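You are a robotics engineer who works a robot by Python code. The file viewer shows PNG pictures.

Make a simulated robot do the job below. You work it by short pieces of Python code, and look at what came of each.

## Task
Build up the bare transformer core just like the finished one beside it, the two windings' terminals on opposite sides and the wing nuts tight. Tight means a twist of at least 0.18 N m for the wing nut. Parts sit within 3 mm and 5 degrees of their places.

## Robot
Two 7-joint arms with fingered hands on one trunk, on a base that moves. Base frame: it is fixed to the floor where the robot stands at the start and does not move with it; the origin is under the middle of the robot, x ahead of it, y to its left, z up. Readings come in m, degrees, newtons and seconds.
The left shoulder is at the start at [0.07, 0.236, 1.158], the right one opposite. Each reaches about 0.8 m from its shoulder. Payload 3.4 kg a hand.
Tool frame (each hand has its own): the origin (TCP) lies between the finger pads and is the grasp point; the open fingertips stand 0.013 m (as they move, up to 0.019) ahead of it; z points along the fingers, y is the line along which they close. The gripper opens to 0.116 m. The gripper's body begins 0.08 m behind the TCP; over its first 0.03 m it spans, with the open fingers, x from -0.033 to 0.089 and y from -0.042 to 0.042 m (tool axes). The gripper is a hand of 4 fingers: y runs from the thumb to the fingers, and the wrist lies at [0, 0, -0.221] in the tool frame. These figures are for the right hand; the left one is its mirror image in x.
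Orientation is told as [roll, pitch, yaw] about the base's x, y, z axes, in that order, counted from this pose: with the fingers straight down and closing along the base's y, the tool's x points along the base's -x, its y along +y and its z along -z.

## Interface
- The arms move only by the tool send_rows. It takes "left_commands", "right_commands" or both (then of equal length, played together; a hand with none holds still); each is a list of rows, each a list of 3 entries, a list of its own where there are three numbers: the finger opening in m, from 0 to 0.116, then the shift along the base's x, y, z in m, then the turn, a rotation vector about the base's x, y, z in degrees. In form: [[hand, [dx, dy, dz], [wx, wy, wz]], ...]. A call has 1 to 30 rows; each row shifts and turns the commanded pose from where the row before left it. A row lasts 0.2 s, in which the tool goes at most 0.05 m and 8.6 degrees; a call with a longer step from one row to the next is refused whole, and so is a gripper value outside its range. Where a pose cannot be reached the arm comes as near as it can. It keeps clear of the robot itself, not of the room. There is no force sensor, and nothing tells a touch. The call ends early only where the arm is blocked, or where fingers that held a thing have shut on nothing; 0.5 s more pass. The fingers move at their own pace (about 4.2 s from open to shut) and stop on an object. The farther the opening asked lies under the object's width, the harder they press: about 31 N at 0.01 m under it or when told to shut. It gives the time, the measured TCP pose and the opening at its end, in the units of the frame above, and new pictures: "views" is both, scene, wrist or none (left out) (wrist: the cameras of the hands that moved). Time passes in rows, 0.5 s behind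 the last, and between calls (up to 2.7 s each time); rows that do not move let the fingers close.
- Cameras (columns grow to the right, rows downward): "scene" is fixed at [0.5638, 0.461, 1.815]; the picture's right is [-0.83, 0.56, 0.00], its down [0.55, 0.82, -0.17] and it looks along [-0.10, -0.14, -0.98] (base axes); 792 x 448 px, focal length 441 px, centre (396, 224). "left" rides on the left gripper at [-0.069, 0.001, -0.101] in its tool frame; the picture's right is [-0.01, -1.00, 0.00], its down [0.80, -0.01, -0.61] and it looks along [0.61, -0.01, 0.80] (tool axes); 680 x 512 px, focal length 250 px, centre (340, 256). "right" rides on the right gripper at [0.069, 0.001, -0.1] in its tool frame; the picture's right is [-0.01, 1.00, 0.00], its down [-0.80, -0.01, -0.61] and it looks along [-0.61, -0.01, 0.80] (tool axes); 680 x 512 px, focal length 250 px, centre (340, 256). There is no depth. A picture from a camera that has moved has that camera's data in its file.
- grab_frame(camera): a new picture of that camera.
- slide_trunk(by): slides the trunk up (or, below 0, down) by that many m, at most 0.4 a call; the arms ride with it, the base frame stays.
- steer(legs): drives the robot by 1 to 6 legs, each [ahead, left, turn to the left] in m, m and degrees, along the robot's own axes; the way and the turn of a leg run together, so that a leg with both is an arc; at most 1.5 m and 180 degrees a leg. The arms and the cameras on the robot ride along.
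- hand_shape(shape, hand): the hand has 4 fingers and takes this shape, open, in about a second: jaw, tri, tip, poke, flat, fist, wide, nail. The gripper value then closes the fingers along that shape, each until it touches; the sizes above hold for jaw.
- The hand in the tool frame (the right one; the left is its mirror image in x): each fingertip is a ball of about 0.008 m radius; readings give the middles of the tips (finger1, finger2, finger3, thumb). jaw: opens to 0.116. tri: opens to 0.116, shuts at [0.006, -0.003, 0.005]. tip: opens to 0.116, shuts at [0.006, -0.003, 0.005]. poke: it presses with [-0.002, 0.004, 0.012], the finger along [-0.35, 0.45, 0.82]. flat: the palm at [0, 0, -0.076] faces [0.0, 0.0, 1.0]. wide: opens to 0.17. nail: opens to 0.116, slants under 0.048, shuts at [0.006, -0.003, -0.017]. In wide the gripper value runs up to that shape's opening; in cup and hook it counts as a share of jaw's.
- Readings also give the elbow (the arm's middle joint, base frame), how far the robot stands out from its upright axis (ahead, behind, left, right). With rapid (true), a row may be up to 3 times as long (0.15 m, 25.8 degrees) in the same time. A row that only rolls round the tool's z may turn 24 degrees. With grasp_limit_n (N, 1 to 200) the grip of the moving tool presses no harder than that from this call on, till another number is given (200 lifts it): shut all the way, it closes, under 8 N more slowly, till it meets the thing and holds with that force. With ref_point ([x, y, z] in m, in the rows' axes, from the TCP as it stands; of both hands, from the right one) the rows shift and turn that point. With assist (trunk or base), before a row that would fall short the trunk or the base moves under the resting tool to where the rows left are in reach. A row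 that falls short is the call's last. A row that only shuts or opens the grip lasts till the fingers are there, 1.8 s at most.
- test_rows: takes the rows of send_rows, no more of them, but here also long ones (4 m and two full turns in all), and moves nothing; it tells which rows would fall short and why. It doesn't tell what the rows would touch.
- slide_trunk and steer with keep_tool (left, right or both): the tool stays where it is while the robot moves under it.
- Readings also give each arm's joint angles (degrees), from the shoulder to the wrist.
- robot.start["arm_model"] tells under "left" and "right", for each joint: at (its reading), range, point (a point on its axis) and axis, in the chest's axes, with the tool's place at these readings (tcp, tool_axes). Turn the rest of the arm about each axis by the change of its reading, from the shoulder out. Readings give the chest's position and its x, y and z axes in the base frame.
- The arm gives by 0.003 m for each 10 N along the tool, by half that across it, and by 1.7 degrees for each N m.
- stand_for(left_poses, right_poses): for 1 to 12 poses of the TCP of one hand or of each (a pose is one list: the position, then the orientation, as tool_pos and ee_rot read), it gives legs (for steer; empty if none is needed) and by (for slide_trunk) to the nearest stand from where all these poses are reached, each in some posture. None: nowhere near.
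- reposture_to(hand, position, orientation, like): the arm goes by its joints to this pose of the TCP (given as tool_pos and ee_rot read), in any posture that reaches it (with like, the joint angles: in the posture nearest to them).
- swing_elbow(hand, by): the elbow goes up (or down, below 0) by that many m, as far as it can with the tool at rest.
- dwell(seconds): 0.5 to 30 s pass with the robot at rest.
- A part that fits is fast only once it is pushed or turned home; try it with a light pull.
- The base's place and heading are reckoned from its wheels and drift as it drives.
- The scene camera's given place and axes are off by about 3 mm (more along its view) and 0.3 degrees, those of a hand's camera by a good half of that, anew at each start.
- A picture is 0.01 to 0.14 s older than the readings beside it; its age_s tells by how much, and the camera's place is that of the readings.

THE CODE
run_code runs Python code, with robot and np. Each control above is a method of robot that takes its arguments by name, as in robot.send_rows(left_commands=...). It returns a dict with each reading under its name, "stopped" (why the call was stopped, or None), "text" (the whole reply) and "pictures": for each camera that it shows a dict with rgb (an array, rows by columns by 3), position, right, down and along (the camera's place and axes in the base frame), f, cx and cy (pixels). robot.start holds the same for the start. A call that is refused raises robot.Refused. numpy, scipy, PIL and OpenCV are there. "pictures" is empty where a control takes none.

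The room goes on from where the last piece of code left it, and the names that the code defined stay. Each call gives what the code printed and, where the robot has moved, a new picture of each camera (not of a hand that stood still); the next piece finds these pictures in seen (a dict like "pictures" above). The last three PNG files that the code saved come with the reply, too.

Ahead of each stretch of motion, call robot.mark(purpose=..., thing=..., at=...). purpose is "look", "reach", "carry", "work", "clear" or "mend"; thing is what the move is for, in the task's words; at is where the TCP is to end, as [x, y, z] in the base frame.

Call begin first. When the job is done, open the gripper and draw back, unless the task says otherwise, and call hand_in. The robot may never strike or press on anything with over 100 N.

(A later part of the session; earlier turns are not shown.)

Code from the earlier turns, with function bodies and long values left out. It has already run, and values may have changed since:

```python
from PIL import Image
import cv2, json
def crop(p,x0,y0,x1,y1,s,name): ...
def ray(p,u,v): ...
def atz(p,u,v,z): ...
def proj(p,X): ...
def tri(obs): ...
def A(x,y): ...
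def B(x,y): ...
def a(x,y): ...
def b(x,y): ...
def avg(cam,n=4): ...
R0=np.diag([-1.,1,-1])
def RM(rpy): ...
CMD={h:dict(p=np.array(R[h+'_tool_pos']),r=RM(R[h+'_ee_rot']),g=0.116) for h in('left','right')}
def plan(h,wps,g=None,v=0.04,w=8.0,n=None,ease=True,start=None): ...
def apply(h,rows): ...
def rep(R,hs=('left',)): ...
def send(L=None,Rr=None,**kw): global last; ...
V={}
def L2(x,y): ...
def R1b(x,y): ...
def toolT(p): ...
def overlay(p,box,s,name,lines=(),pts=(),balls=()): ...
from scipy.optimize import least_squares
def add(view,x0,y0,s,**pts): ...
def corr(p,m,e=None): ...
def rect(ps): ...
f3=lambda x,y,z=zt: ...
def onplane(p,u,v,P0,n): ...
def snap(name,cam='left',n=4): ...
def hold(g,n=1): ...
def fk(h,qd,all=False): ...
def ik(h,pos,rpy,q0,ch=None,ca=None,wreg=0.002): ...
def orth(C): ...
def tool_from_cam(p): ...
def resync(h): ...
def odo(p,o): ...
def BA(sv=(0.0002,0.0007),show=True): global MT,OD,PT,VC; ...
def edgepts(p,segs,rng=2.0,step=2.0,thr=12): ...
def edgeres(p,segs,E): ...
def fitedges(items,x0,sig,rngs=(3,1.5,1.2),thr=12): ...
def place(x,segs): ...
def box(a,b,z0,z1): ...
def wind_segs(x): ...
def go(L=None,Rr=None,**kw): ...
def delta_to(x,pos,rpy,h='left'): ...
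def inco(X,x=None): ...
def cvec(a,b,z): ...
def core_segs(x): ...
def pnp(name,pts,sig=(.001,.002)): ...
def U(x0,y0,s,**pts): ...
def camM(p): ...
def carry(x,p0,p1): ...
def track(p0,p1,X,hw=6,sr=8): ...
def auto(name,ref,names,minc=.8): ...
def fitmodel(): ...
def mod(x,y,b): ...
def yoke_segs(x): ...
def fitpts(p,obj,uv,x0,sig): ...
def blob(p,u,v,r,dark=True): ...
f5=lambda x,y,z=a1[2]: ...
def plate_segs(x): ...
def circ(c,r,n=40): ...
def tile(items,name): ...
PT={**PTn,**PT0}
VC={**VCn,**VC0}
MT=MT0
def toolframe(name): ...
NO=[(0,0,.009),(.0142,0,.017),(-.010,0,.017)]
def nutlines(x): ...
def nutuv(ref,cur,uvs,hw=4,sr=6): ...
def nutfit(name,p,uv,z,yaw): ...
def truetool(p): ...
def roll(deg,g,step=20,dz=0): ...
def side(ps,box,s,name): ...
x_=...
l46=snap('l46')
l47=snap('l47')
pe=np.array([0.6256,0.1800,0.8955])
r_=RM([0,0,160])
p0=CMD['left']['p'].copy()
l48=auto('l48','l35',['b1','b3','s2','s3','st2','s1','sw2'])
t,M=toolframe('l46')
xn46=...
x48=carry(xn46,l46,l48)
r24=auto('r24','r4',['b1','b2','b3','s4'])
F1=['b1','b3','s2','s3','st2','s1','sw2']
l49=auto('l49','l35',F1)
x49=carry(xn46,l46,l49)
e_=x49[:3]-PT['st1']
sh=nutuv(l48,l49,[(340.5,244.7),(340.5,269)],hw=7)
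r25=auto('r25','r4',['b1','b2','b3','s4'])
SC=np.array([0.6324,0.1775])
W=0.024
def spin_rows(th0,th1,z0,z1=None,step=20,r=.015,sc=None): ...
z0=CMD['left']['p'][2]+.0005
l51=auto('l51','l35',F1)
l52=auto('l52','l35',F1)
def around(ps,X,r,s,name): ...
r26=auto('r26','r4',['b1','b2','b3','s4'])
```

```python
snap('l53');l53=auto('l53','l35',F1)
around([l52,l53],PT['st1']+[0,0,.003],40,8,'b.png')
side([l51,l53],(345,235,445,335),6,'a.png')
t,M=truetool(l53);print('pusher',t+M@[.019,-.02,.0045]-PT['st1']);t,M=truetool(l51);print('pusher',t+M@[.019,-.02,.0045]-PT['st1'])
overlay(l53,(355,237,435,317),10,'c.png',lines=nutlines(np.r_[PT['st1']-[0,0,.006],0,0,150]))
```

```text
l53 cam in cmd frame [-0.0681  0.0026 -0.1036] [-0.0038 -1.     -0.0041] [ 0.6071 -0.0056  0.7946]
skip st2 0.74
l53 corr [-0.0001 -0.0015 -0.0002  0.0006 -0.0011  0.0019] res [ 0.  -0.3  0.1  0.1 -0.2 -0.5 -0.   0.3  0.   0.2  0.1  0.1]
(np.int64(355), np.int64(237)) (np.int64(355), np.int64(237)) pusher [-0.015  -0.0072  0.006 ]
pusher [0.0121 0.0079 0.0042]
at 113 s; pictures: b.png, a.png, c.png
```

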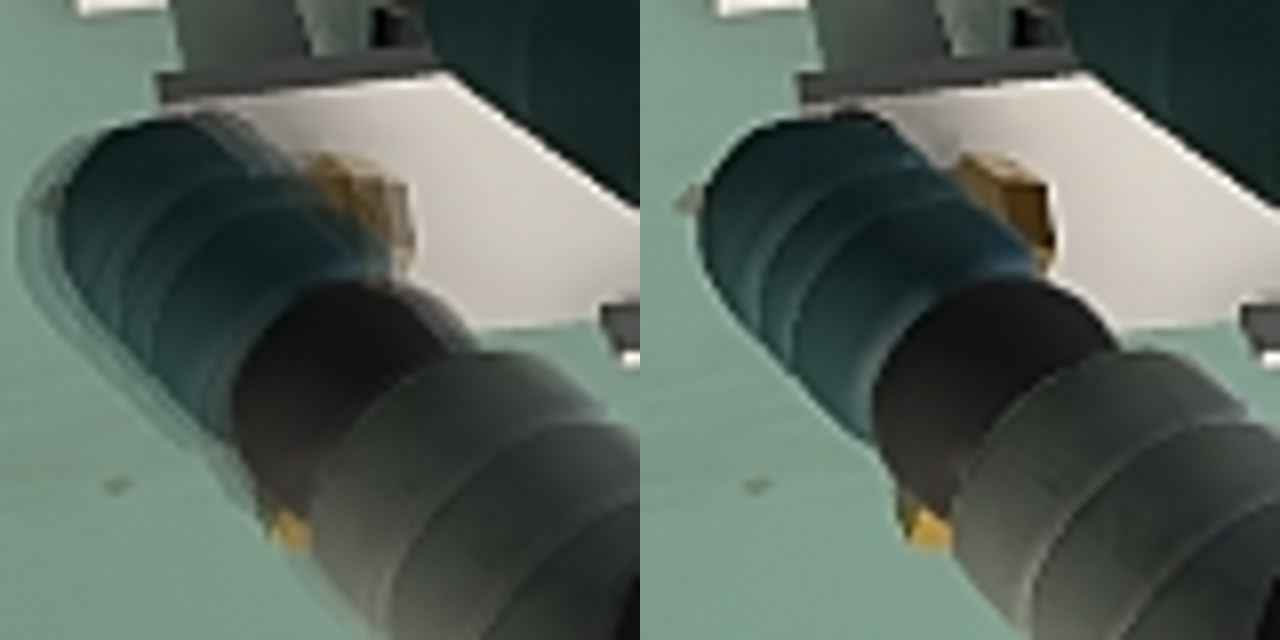

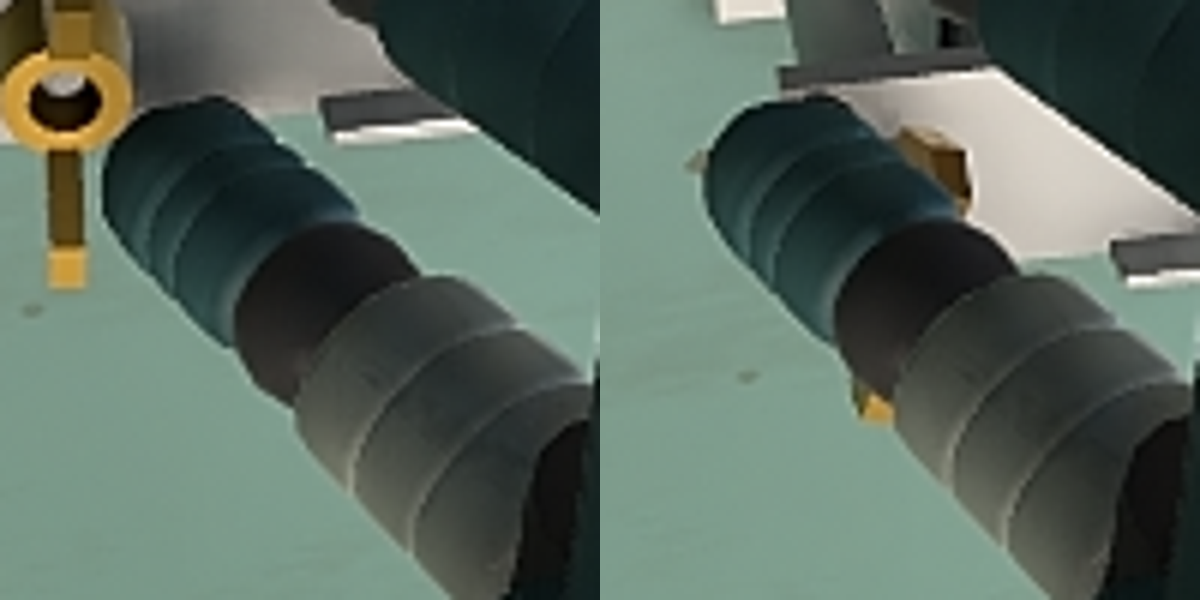

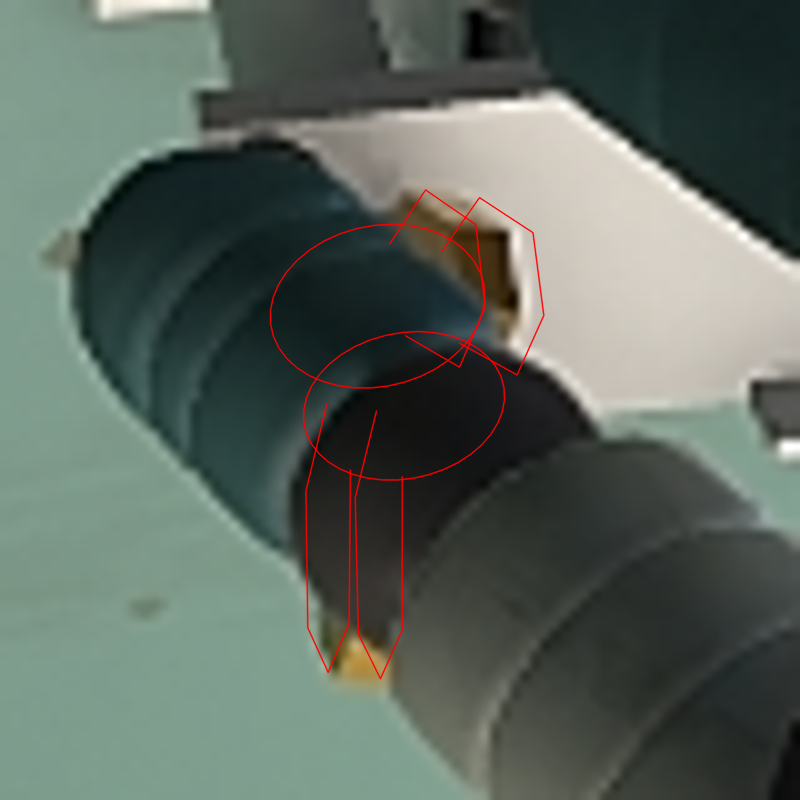

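```python
go(spin_rows(-160,-330,z0,step=15));TH=-330
snap('l54');l54=auto('l54','l51',F1)
around([l51,l54],PT['st1']+[0,0,.003],40,8,'b.png')
snap('r27','right',6);r27=auto('r27','r4',['b1','b2','b3','s4']);around([r25,r27],PT['st1'],25,13,'c.png')
```

```text
t 115.7 stopped None
left [0.619, 0.1719, 0.8881] [-0.1, -0.1, 160.0] open 0.0244 | cmd [0.6207 0.1727 0.8868] [  0.   0. 160.] 
  q [-48.9, 131.9, 35.1, 128.1, -80.7, 57.8, 162.4] elbow [0.6008, 0.4358, 1.2701] 
  tips [[-0.0185, 0.0203, 0.0041], [0.0182, 0.0199, 0.0043], [0.0188, -0.0221, 0.005], [-0.0186, -0.0205, 0.0044]]
["left joints allow a turn about the tool's z of: [330.0, -10.0]"]
l54 cam in cmd frame [-0.0674  0.0002 -0.1021] [-0.0087 -1.     -0.0004] [ 0.6057 -0.0056  0.7957]
l54 corr [-0.0004 -0.0028 -0.0011  0.0016 -0.0002  0.0018] res [-0.1 -0.2  0.2  0.  -0.1  0.2  0.2  0.  -0.2 -0.2  0.1  0.  -0.2  0.1]
(np.int64(316), np.int64(211)) (np.int64(316), np.int64(212)) r27 cam in cmd frame [ 0.0698  0.0004 -0.1017] [-0.0113  0.9998  0.0015] [-0.608  -0.0081  0.794 ]
r27 corr [ 0.0009  0.0008  0.0002 -0.0008  0.0018  0.0001] res [-0.1  0.2  0.  -0.1  0.2  0.   0.1 -0. ]
(np.int64(285), np.int64(256)) (np.int64(284), np.int64(255))
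at 116 s; pictures: scene, left, b.png, c.png
```

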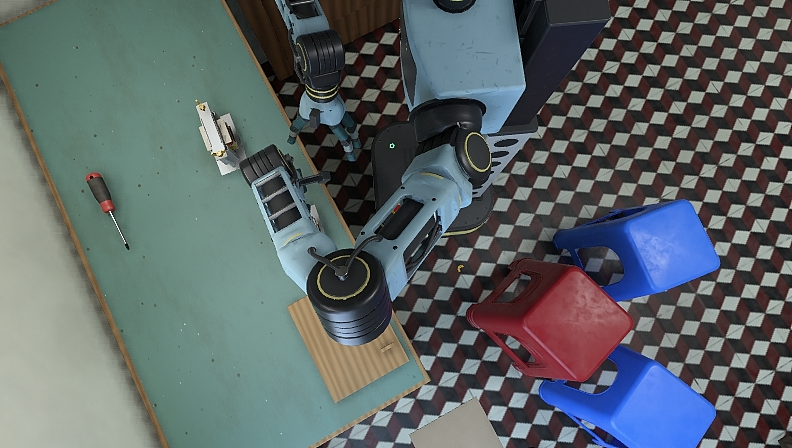

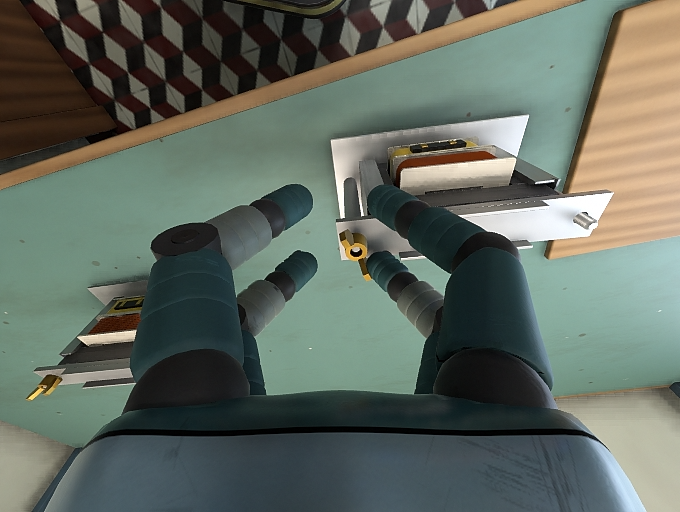

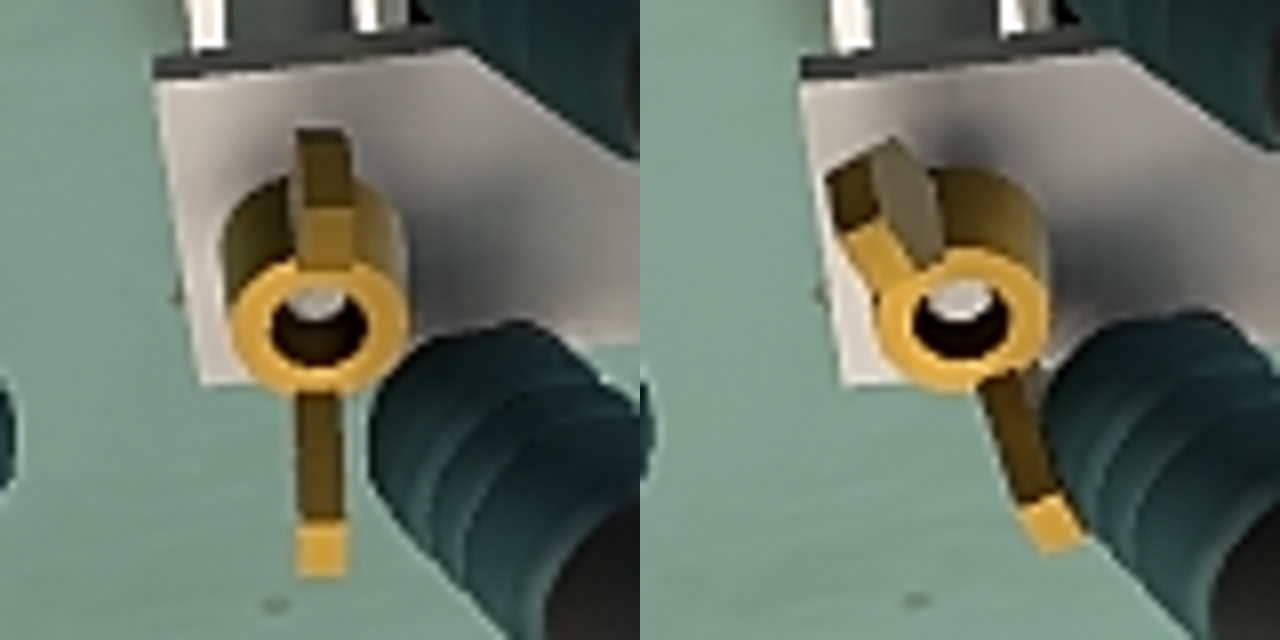

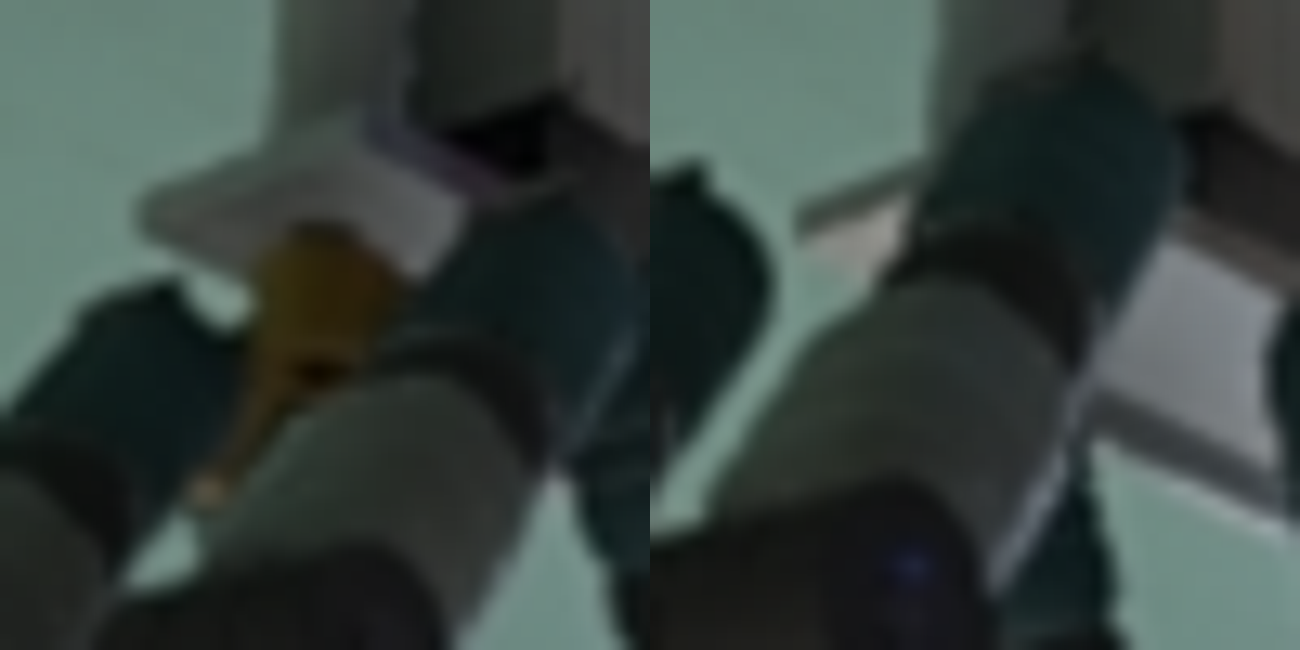

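```python
go(spin_rows(TH,TH-360,z0,z0-.0008,step=18));TH-=360;z0-=.0008
snap('l55');l55=auto('l55','l51',F1)
around([l54,l55],PT['st1']+[0,0,.003],40,8,'b.png')
crop(VC['r1'],62,168,102,196,24,'a.png')
```

```text
t 120.2 stopped None
left [0.6207, 0.1734, 0.8879] [-0.1, -0.1, 160.0] open 0.0246 | cmd [0.6207 0.1727 0.886 ] [  0.   0. 160.] 
  q [-49.0, 131.9, 35.1, 127.9, -80.6, 57.8, 162.2] elbow [0.5976, 0.4308, 1.2702] 
  tips [[-0.0185, 0.0203, 0.0041], [0.0182, 0.0199, 0.0043], [0.0188, -0.0221, 0.005], [-0.0186, -0.0205, 0.0044]]
["left joints allow a turn about the tool's z of: [330.0, -10.0]"]
l55 cam in cmd frame [-0.0666  0.0007 -0.1015] [-0.0103 -0.9999 -0.0017] [ 0.6051 -0.0076  0.7961]
l55 corr [ 0.0003 -0.0019 -0.0021  0.0016 -0.0009  0.0032] res [-0.1 -0.3  0.2 -0.1  0.   0.1  0.   0.1 -0.1 -0.1  0.1  0.1 -0.2  0.1]
(np.int64(316), np.int64(212)) (np.int64(316), np.int64(210))
at 120 s; pictures: scene, b.png, a.png
```

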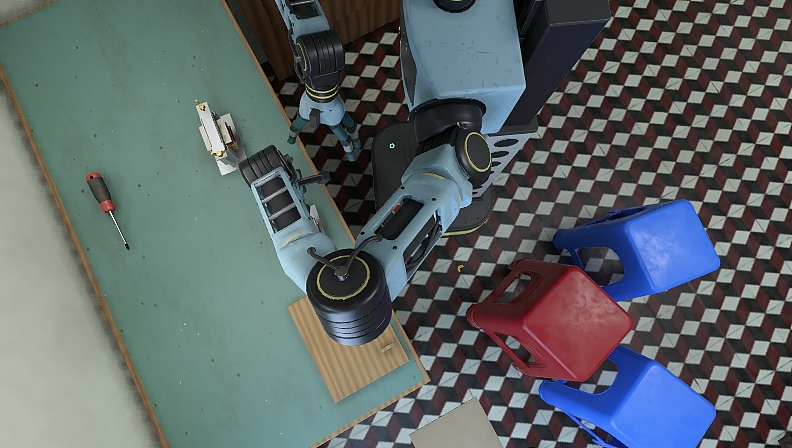

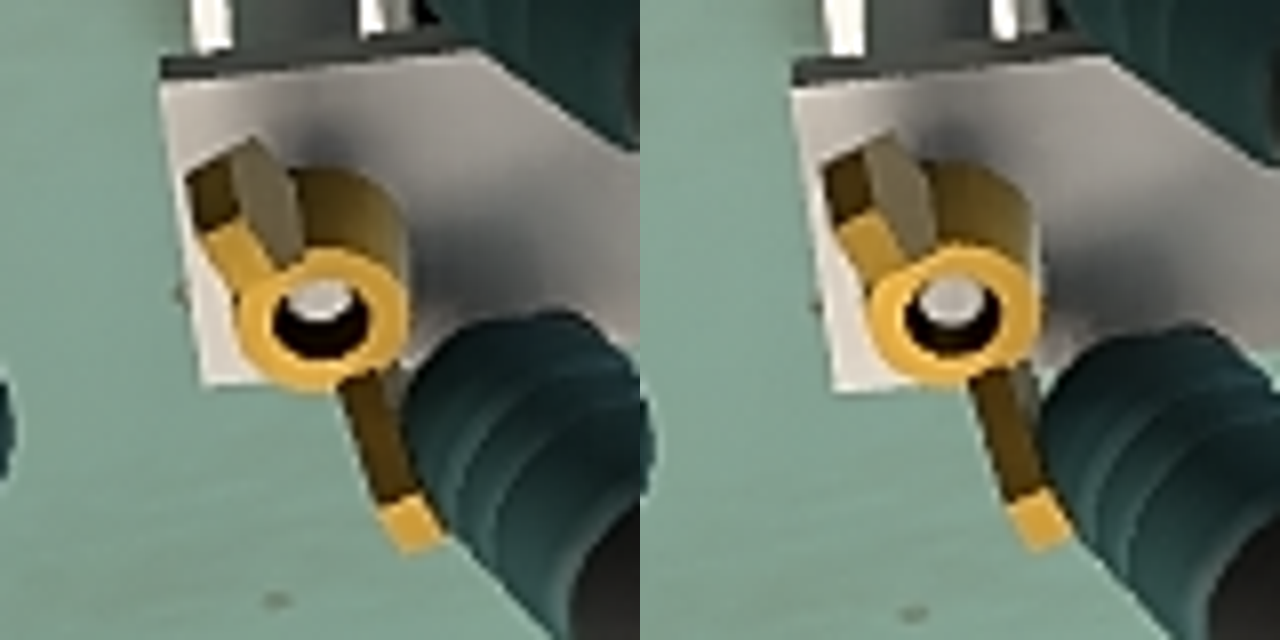

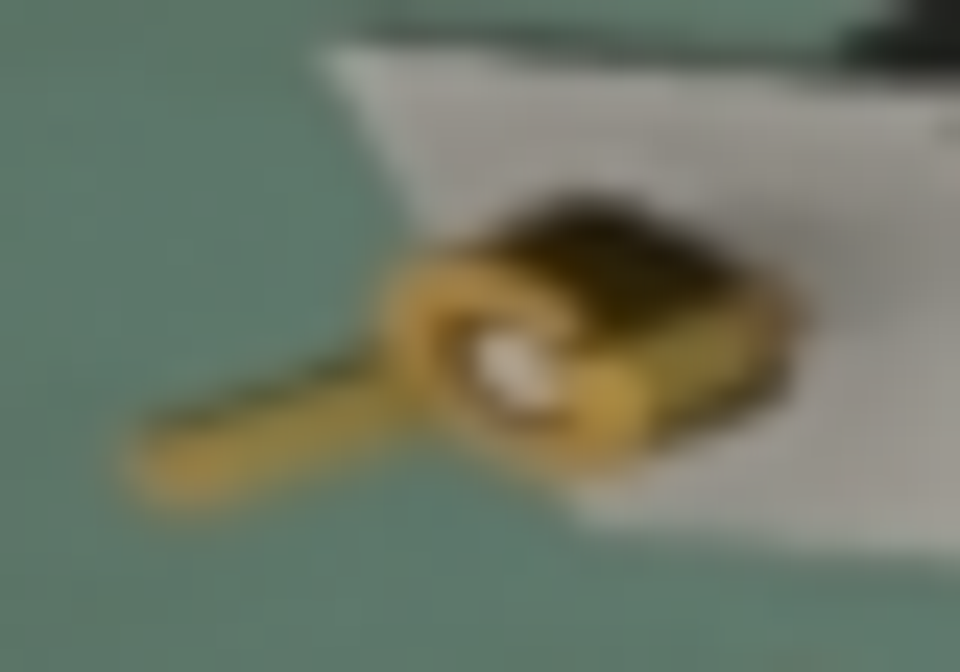

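```python
def wingyaw(p,base,guess=None,span=90):
    u,v=proj(p,base+[0,0,.009]).astype(int);r=45;s=4
    im=cv2.resize(p['rgb'][v-r:v+r,u-r:u+r],None,fx=s,fy=s,interpolation=cv2.INTER_CUBIC).astype(float)
    gold=(im[...,0]>1.45*im[...,2]+6)&(im[...,0]>=.9*im[...,1]);clear=(~gold)&(im.min(2)>95)
    best=[]
    for y in np.arange(guess-span,guess+span,1.):
        Ls=nutlines(np.r_[base,0,0,y]);m=np.zeros(gold.shape,np.uint8)
        for grp in(Ls[:2],Ls[2:4],Ls[4:6]): cv2.fillConvexPoly(m,cv2.convexHull(np.round((proj(p,np.vstack(grp))-[u-r,v-r])*s-.5).astype(np.int32)),1)
        sc=cv2.matchTemplate((gold*1.-clear).astype(np.float32),m[10:-10,10:-10].astype(np.float32),cv2.TM_CCORR).max();best.append((sc,y))
    return max(best)[1]
NB=PT['st1']-[0,0,.0075]
print([wingyaw(p,NB,g) for p,g in((l51,-20),(l53,-200),(l54,0),(l55,0))])
go(spin_rows(TH,TH-240,z0,z0-.0005,step=18));TH-=240;z0-=.0005
snap('l56');l56=auto('l56','l51',F1);y=wingyaw(l56,NB,TH-25);print('finger',TH,'wing',y,'lead',TH-y)
around([l55,l56],PT['st1']+[0,0,.003],40,8,'b.png')
```

```text
[np.float64(-19.0), np.float64(-205.0), np.float64(10.0), np.float64(8.0)]
t 123.7 stopped None
left [0.5935, 0.1703, 0.8884] [-0.1, 0.0, 159.9] open 0.0241 | cmd [0.5947 0.1727 0.8855] [  0.   0. 160.] 
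  q [-47.4, 133.4, 34.5, 132.9, -82.0, 56.2, 167.8] elbow [0.5987, 0.4266, 1.2757] 
  tips [[-0.0185, 0.0203, 0.0041], [0.0182, 0.0199, 0.0043], [0.0199, -0.0213, 0.0047], [-0.0186, -0.0205, 0.0044]]
["left joints allow a turn about the tool's z of: [340.0, -10.0]"]
l56 cam in cmd frame [-0.0678  0.0033 -0.1027] [-0.0069 -0.9999 -0.0017] [ 0.6075 -0.0055  0.7942]
l56 corr [ 0.0008 -0.0018 -0.0017  0.0028  0.0008  0.003 ] res [ 0.1 -0.2  0.   0.1 -0.1 -0.3  0.1  0.1 -0.1  0.1  0.1  0.1 -0.1  0.1]
finger -930 wing -973.0 lead 43.0
(np.int64(316), np.int64(210)) (np.int64(332), np.int64(244))
at 124 s; pictures: scene, left, b.png
```

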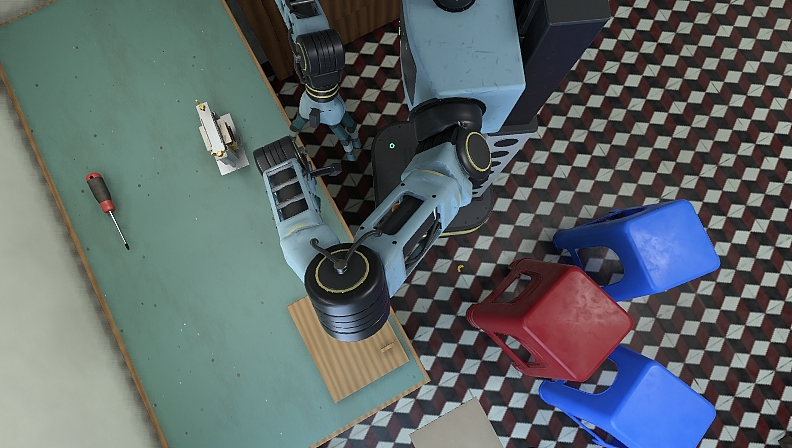

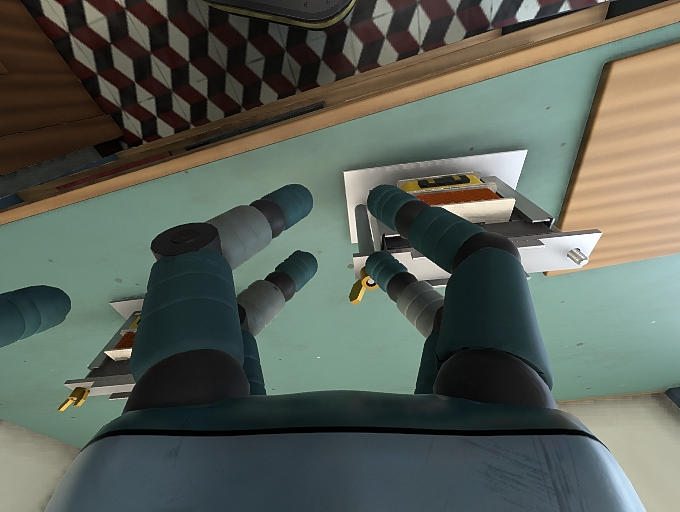

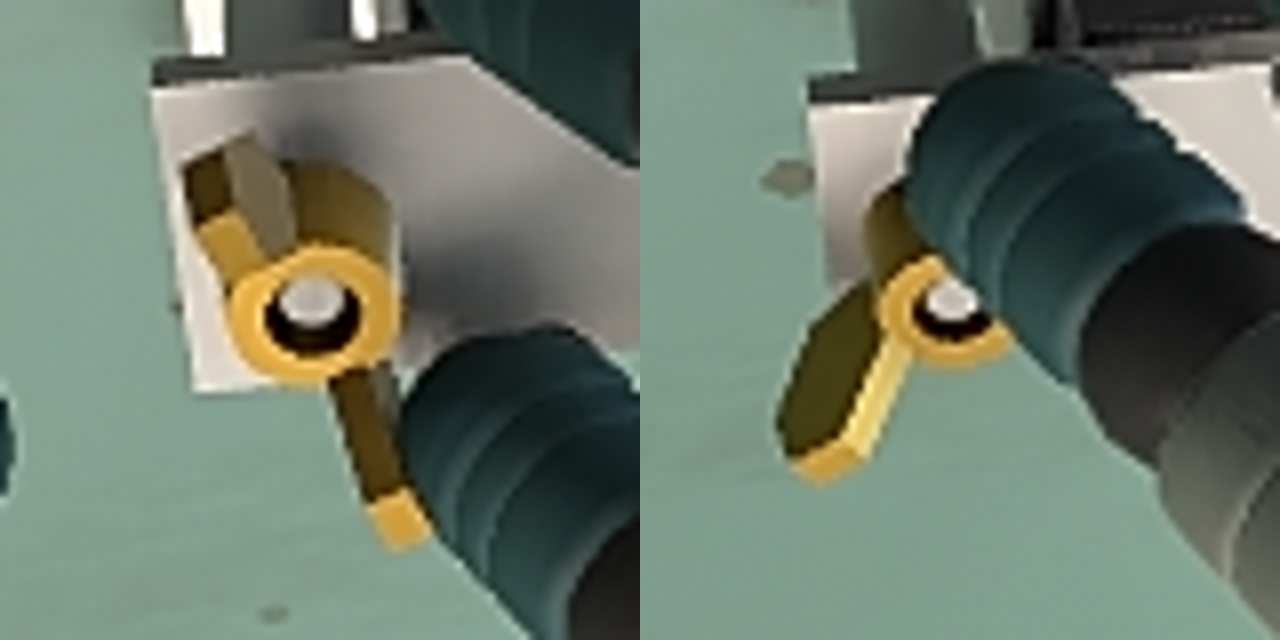

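```python
k=57;ps=[]
for i in range(2):
    go(spin_rows(TH,TH-60,z0,z0-.0002,step=15));TH-=60;z0-=.0002
    nm='l%d'%k;k+=1;snap(nm);p=auto(nm,'l51',F1);y=wingyaw(p,NB,TH-15);print('finger',TH,'wing',y,'lead',TH-y);ps.append(p)
    if TH-y<20: break
around(ps,PT['st1']+[0,0,.003],40,8,'b.png')
```

```text
t 125.4 stopped None
left [0.6068, 0.1788, 0.888] [-0.1, -0.1, 160.0] open 0.0245 | cmd [0.6077 0.1802 0.8853] [  0.   0. 160.] 
  q [-47.2, 130.8, 33.8, 131.2, -81.9, 57.7, 164.2] elbow [0.5938, 0.4364, 1.2716] 
  tips [[-0.0185, 0.0203, 0.0041], [0.0182, 0.0199, 0.0043], [0.0199, -0.0213, 0.0047], [-0.0186, -0.0205, 0.0044]]
["left joints allow a turn about the tool's z of: [330.0, -10.0]"]
l57 cam in cmd frame [-0.0672  0.003  -0.1036] [-0.0078 -0.9999 -0.0011] [ 0.6058 -0.0056  0.7956]
l57 corr [ 0.001  -0.0021 -0.0011  0.0016  0.0002  0.0024] res [ 0.1 -0.3 -0.   0.1  0.2 -0.4  0.1 -0.  -0.2  0.1 -0.   0.1 -0.   0.2]
finger -990 wing -1017.0 lead 27.0
t 126.8 stopped None
left [0.6193, 0.1722, 0.8895] [-0.1, -0.1, 160.0] open 0.0243 | cmd [0.6207 0.1727 0.8851] [  0.   0. 160.] 
  q [-48.5, 132.1, 34.8, 127.9, -80.2, 57.6, 162.0] elbow [0.6002, 0.4336, 1.2678] 
  tips [[-0.0185, 0.0203, 0.0041], [0.0182, 0.0199, 0.0043], [0.0192, -0.0214, 0.005], [-0.0186, -0.0205, 0.0044]]
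["left joints allow a turn about the tool's z of: [330.0, -10.0]"]
l58 cam in cmd frame [-0.0686  0.0007 -0.1038] [-0.0067 -1.      0.0001] [ 0.6049 -0.004   0.7963]
l58 corr [ 0.0002 -0.0007 -0.0005  0.001   0.0009  0.0012] res [-0.  -0.1  0.2 -0.   0.   0.   0.1  0.  -0.2  0.  -0.   0.   0.   0.2]
finger -1050 wing -1072.0 lead 22.0
(np.int64(313), np.int64(231)) (np.int64(316), np.int64(209))
at 127 s; pictures: scene, left, b.png
```

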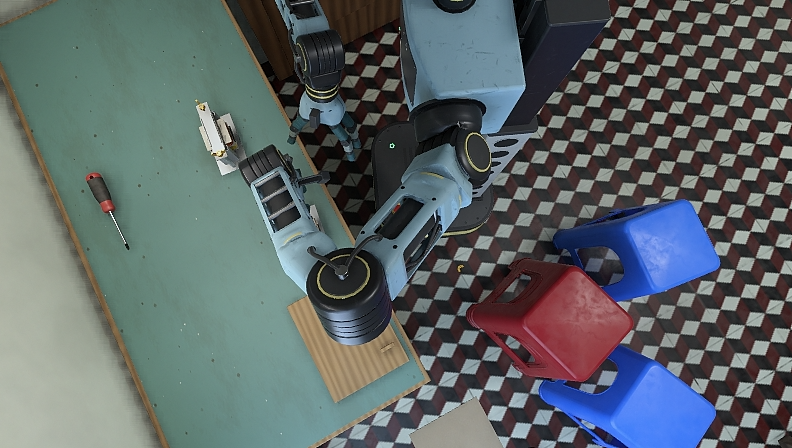

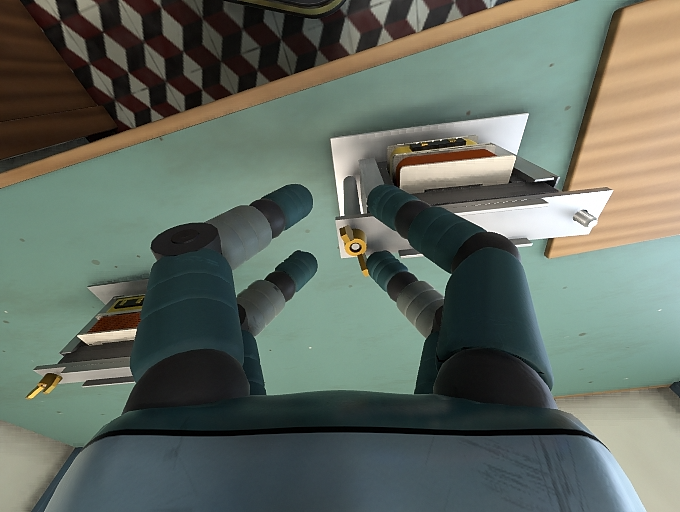

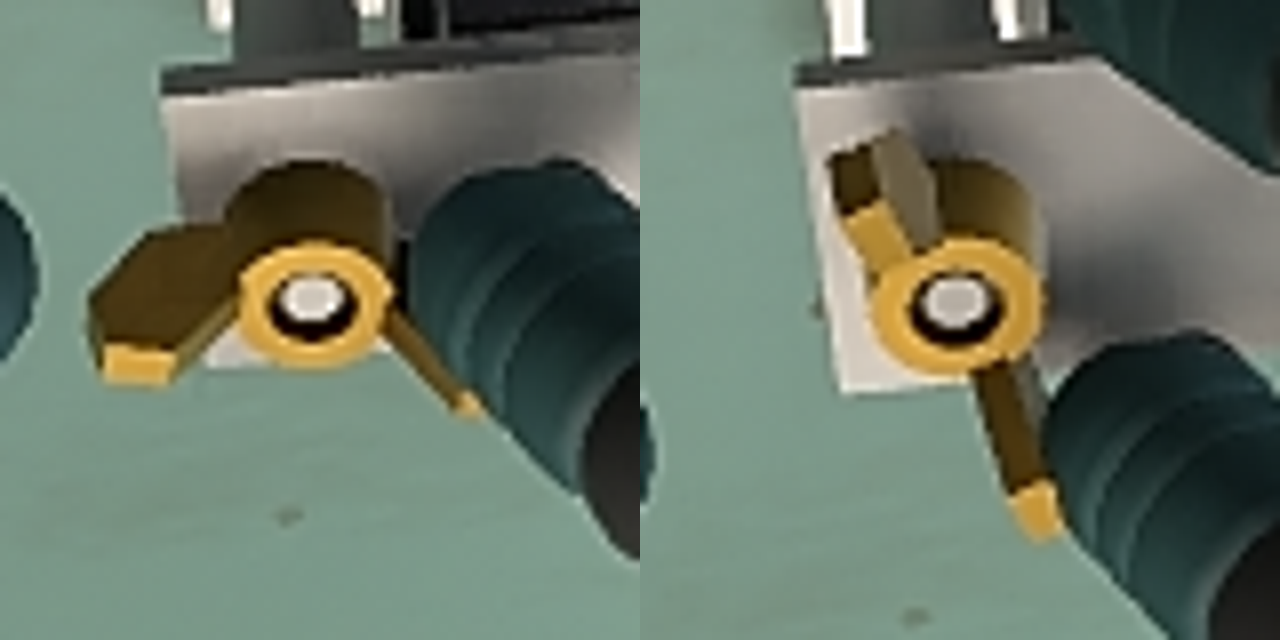

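```python
Mc=CMD['left']['r'].as_matrix()@R0;pg=np.r_[SC-(Mc@[-.0187,0,0])[:2],0.8835];p0=CMD['left']['p'].copy()
go(plan('left',[(p0+[0,.002,.008],None),(p0+[.002,.002,.016],None),(np.r_[pg[:2],p0[2]+.017],None),(pg+[0,0,.008],None),(pg,None)],g=[W,W,.017,.017,.017],v=[.008,.008,.012,.006,.004]))
snap('l59');l59=auto('l59','l50',F1);t,M=truetool(l59);print('stud top in tool',M.T@(PT['st1']-t),wingyaw(l59,NB,0))
crop(l59,280,150,400,270,9,'b.png')
snap('r28','right',6);r28=auto('r28','r4',['b1','b2','b3','s4']);around([r28],PT['st1'],30,15,'c.png')
```

```text
t 129.2 stopped None
left [0.6513, 0.1698, 0.8879] [-0.1, 0.0, 159.9] open 0.0173 | cmd [0.65   0.1711 0.8835] [  0.   0. 160.] 
  q [-49.9, 132.8, 34.7, 121.8, -77.7, 57.6, 156.0] elbow [0.6023, 0.4261, 1.2682] 
  tips [[-0.0191, 0.0156, 0.0029], [0.0188, 0.0158, 0.0048], [0.0188, -0.0159, 0.004], [-0.0176, -0.0162, 0.0046]]
["left joints allow a turn about the tool's z of: [330.0, -20.0]"]
l59 cam in cmd frame [-0.0663  0.0002 -0.1035] [-0.0061 -0.9999 -0.0009] [ 0.6058 -0.0044  0.7955]
skip s1 0.32
l59 corr [-0.0005 -0.0016 -0.0017  0.0018 -0.0002  0.0007] res [-0.   0.1  0.1 -0.2  0.   0.   0.   0.1 -0.1 -0.1 -0.2 -0. ]
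stud top in tool [-0.0188 -0.      0.008 ] 7.0
r28 cam in cmd frame [ 0.0697  0.0006 -0.1018] [-0.0101  0.9999  0.0001] [-0.6099 -0.0062  0.7925]
r28 corr [0.0003 0.0001 0.0002 0.0003 0.0009 0.    ] res [-0.1  0.2  0.  -0.1  0.1 -0.1  0.1 -0.1]
(np.int64(280), np.int64(251))
at 129 s; pictures: scene, left, b.png, c.png
```

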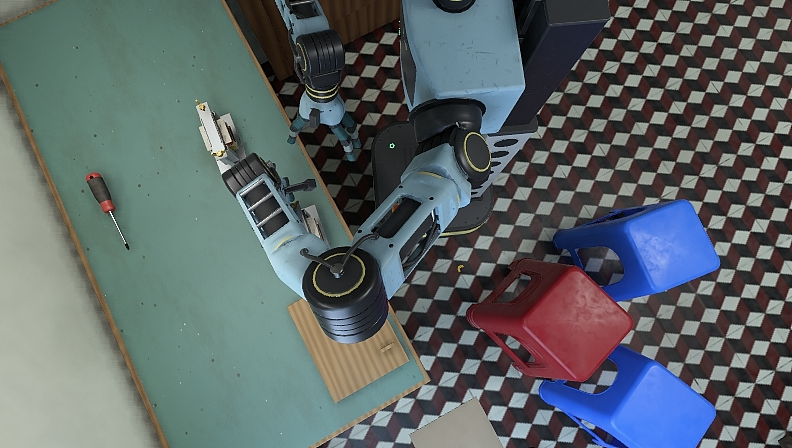

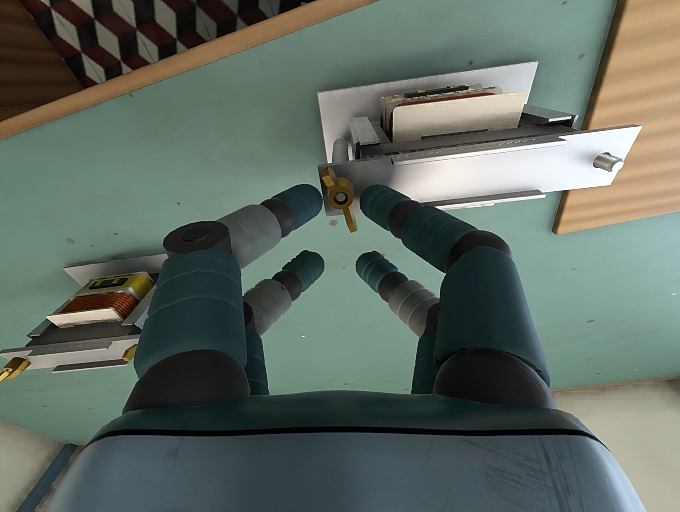

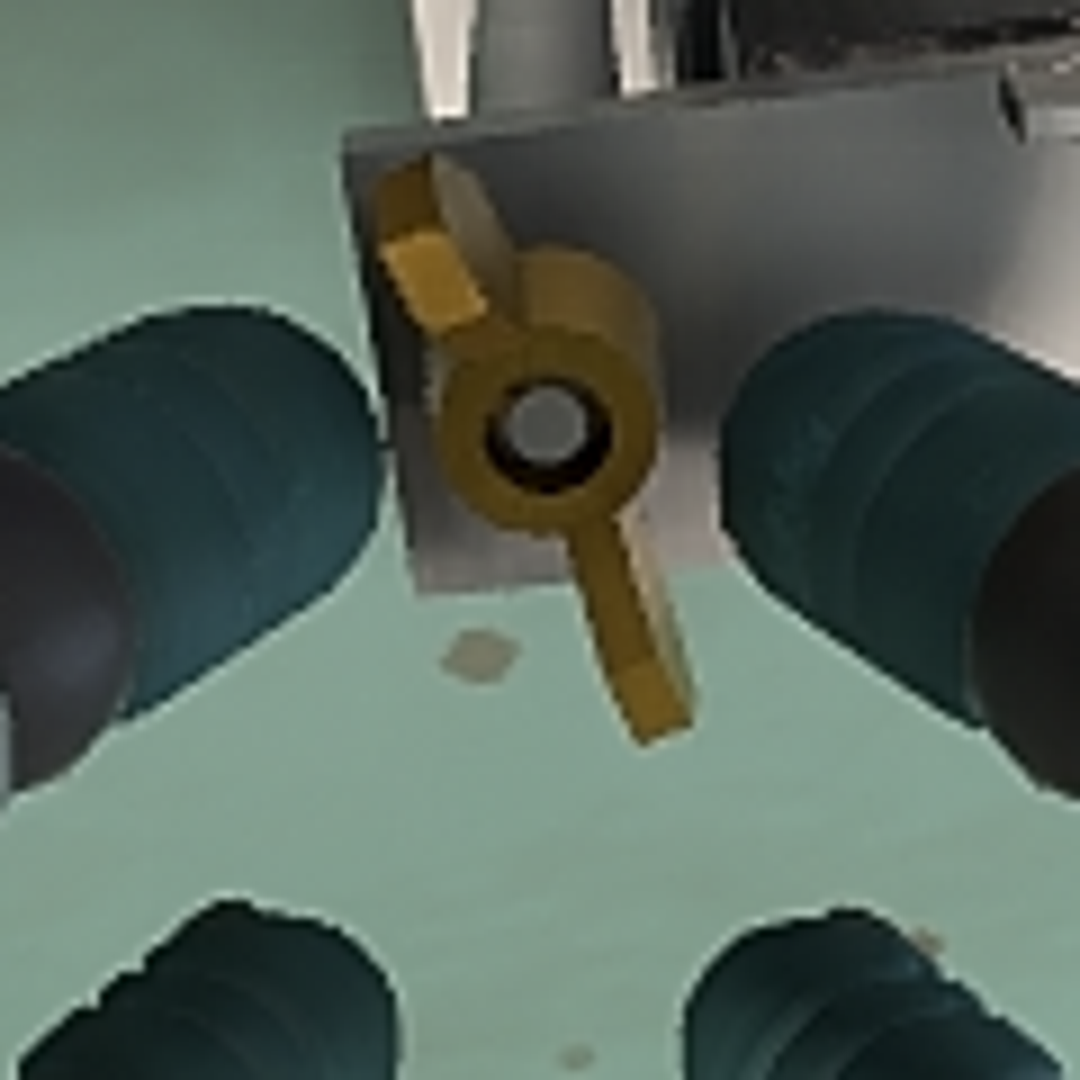

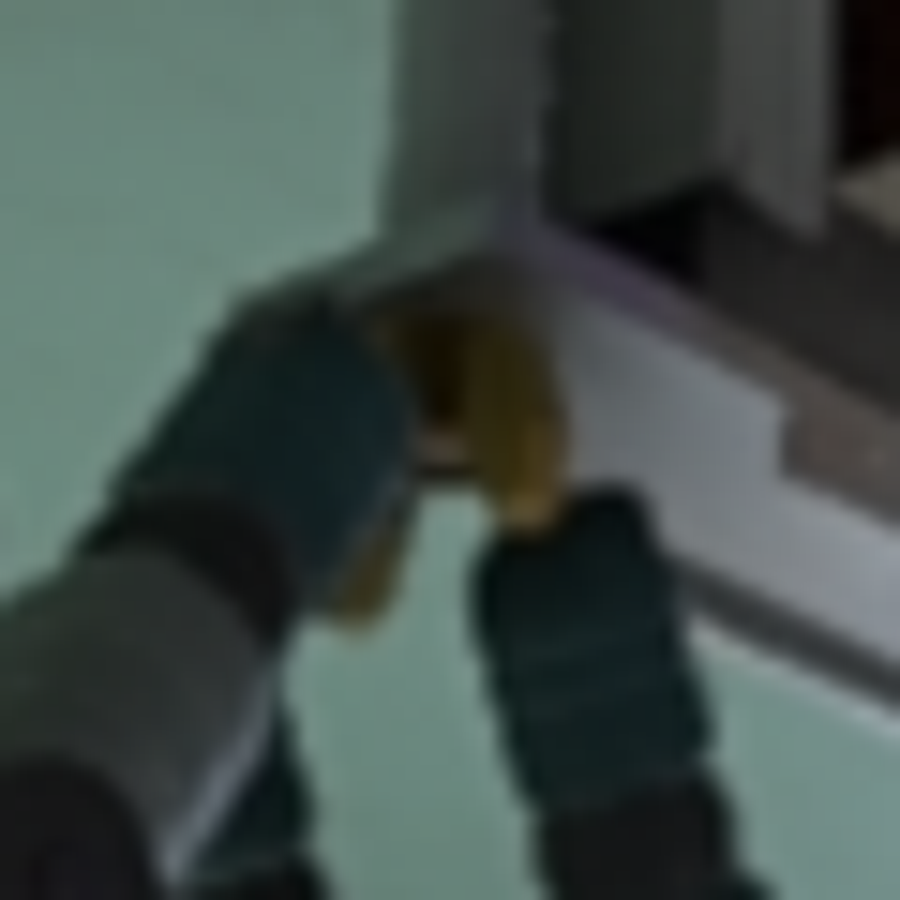

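```python
def twist_rows(deg,g,step=8,sc=None,dz=0):
    sc=SC if sc is None else sc;n=max(1,int(np.ceil(abs(deg)/step)));p=CMD['left']['p'].copy();c=np.r_[sc,p[2]];rows=[];p0=p.copy()
    for k in range(1,n+1):
        q=c+RM([0,0,deg*k/n]).apply(p0-c)+[0,0,dz*k/n];rows.append([g,(q-p).tolist(),[0,0,deg/n]]);p=q
    return rows
def vis(p,names,m=12):
    return [n for n in names if m<proj(p,PT[n])[0]<680-m and m<proj(p,PT[n])[1]<385]
def rauto(name,ref,names,minc=.85):
    p=corr(V[name],MT['left']);pts=[]
    for n in vis(p,vis(VC[ref],names)):
        uv,c=track(VC[ref],p,PT[n])
        if c>minc: pts.append((PT[n],*uv))
    X=np.array([q[0] for q in pts]);Uv=np.array([q[1:] for q in pts]);p=V[name]
    f=lambda e:np.r_[((proj(corr(p,MT['left'],e),X)-Uv)/.3).ravel(),e/np.repeat([.0015,.002],3)]
    s=least_squares(f,np.zeros(6),x_scale=.001,loss='soft_l1');VC[name]=corr(p,MT['left'],s.x);print(name,len(pts),'pts, max res',np.round(np.abs(s.fun[:-6]).max()*.3,1));return VC[name]
NB=PT['st1']-[0,0,.0085]
def state(nm,ref,stud,guess,names):
    snap(nm);p=rauto(nm,ref,names);t,M=truetool(p);hy=np.degrees(np.arctan2(-M[1,0],-M[0,0]));y=wingyaw(p,PT[stud]-[0,0,.0085],guess,60)
    print('   stud in tool',M.T@(PT[stud]-t),'hand yaw %.2f cmd %.2f'%(hy,CMD['left']['r'].as_euler('xyz',degrees=True)[2]),'wing',y,'rel %.1f'%((y-hy+90)%180-90));return p,y
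F2=['b1','b3','s2','s3','st2','s1','sw2','s4','s5','s6']
go([[.017,[0,0,-.0025],[0,0,0]]]+hold(0.0,1),grasp_limit_n=15)
l60,y=state('l60','l59','st1',0,F2)
go(twist_rows(-32,0.0))
l61,y=state('l61','l59','st1',-15,F2)
side([l60,l61],(295,150,385,250),7,'b.png')
```

```text
t 131.2 stopped None
left [0.6509, 0.1696, 0.8883] [-0.1, -0.1, 159.9] open 0.0039 | cmd [0.65   0.1711 0.881 ] [  0.   0. 160.] 
  q [-50.0, 132.9, 34.8, 121.6, -77.5, 57.7, 155.9] elbow [0.6023, 0.4261, 1.2682] 
  tips [[-0.0195, 0.0047, 0.0023], [0.0191, 0.004, 0.0038], [0.0191, -0.0059, 0.004], [-0.0192, -0.0061, 0.0027]]
["left joints allow a turn about the tool's z of: [330.0, -20.0]"]
l60 cam in cmd frame [-0.0665  0.0006 -0.1065] [-0.0067 -1.     -0.0013] [ 0.6046 -0.0051  0.7965]
l60 6 pts, max res 0.1
   stud in tool [-0.0185 -0.0004  0.0082] hand yaw 159.79 cmd 160.00 wing 6.0 rel 26.2
t 132.6 stopped None
left [0.6442, 0.1612, 0.8879] [-0.3, -0.3, 128.2] open 0.0034 | cmd [0.6439 0.1628 0.881 ] [  0.   0. 128.] 
  q [-52.2, 133.5, 37.8, 121.7, -78.5, 58.9, 126.6] elbow [0.6036, 0.4207, 1.2622] 
  tips [[-0.0195, 0.0047, 0.0023], [0.0191, 0.004, 0.0038], [0.0191, -0.0059, 0.004], [-0.019, -0.0074, 0.002]]
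["left joints allow a turn about the tool's z of: [300.0, -50.0]"]
l61 cam in cmd frame [-0.0677  0.003  -0.1067] [-0.0128 -0.9999 -0.0059] [ 0.604  -0.0125  0.7969]
l61 2 pts, max res 0.8
   stud in tool [-0.0203 -0.0033  0.005 ] hand yaw 126.58 cmd 128.00 wing -11.0 rel 42.4
at 133 s; pictures: scene, left, b.png
```

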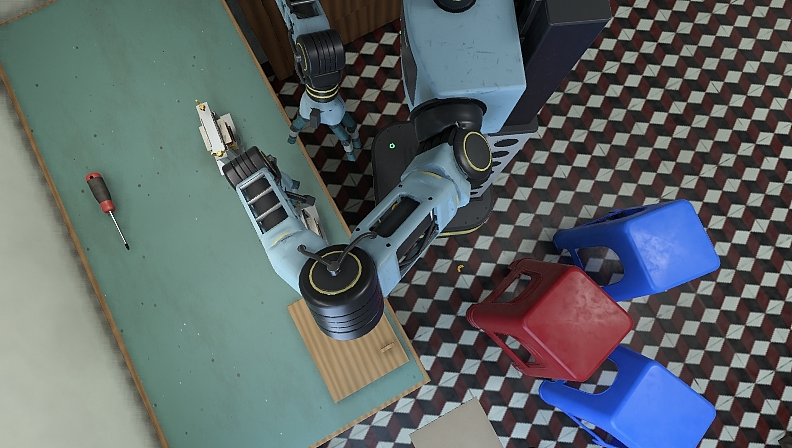

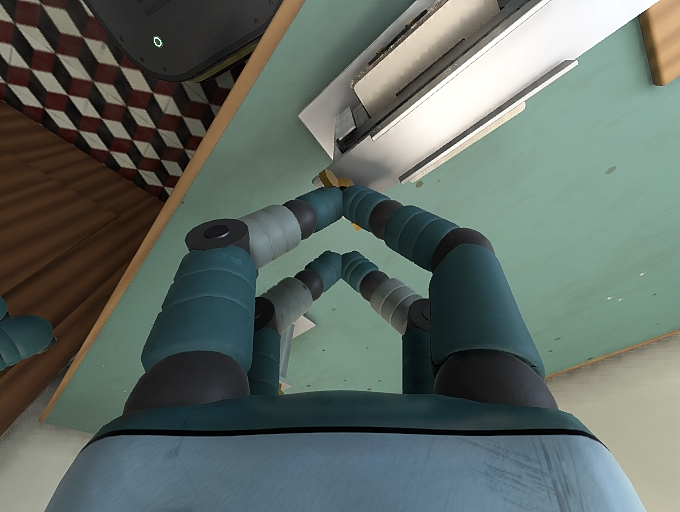

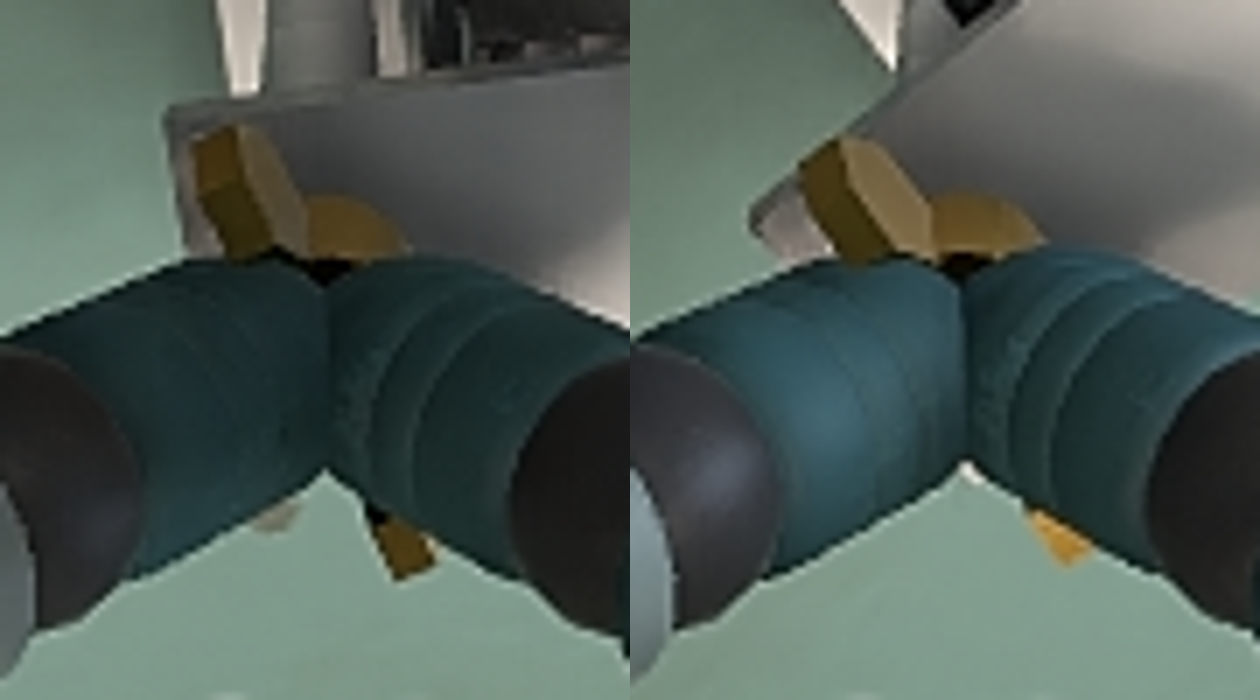

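```python
go(hold(0.014,2))
for n_,(u,v) in dict(sx=(429,121.5),sy=(489.5,126.5),sz=(418.5,184)).items(): print(n_,atz(VC['l43'],u,v,.7806))
print({k:PT[k] for k in('s4','s5','s6')})
l62,y=state('l62','l43','st1',-15,F2)
crop(l62,280,150,400,270,9,'b.png')
snap('r29','right',6);r29=auto('r29','r4',['b1','b2','b3','s4']);around([r29],PT['st1'],30,15,'c.png')
```

```text
t 133.9 stopped None
left [0.6427, 0.1602, 0.8845] [-0.1, 0.0, 128.0] open 0.0151 | cmd [0.6439 0.1628 0.881 ] [  0.   0. 128.] 
  q [-52.5, 133.4, 37.5, 122.1, -79.2, 58.2, 126.9] elbow [0.6077, 0.4242, 1.2648] 
  tips [[-0.0194, 0.0156, 0.0043], [0.0198, 0.0153, 0.0046], [0.0187, -0.0148, 0.0053], [-0.0182, -0.0157, 0.0049]]
["left joints allow a turn about the tool's z of: [300.0, -50.0]"]
sx [0.704  0.1952 0.7806]
sy [0.7483 0.1819 0.7806]
sz [0.6948 0.1482 0.7806]
{'s4': array([0.7036, 0.195 , 0.7801]), 's5': array([0.6953, 0.1477, 0.7797]), 's6': array([0.7484, 0.1817, 0.78  ])}
l62 cam in cmd frame [-0.0669  0.0012 -0.103 ] [-0.0101 -1.     -0.0023] [ 0.6088 -0.0079  0.7933]
l62 1 pts, max res 0.0
   stud in tool [-0.0198 -0.0005  0.0047] hand yaw 128.02 cmd 128.00 wing -19.0 rel 33.0
r29 cam in cmd frame [ 0.0694 -0.0004 -0.1024] [-0.0101  1.      0.    ] [-0.6106 -0.0061  0.792 ]
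r29 corr [ 0.001  -0.0005  0.0002  0.0009  0.0015  0.0003] res [-0.   0.1  0.  -0.2  0.  -0.   0.1 -0. ]
(np.int64(280), np.int64(250))
at 134 s; pictures: scene, left, b.png, c.png
```

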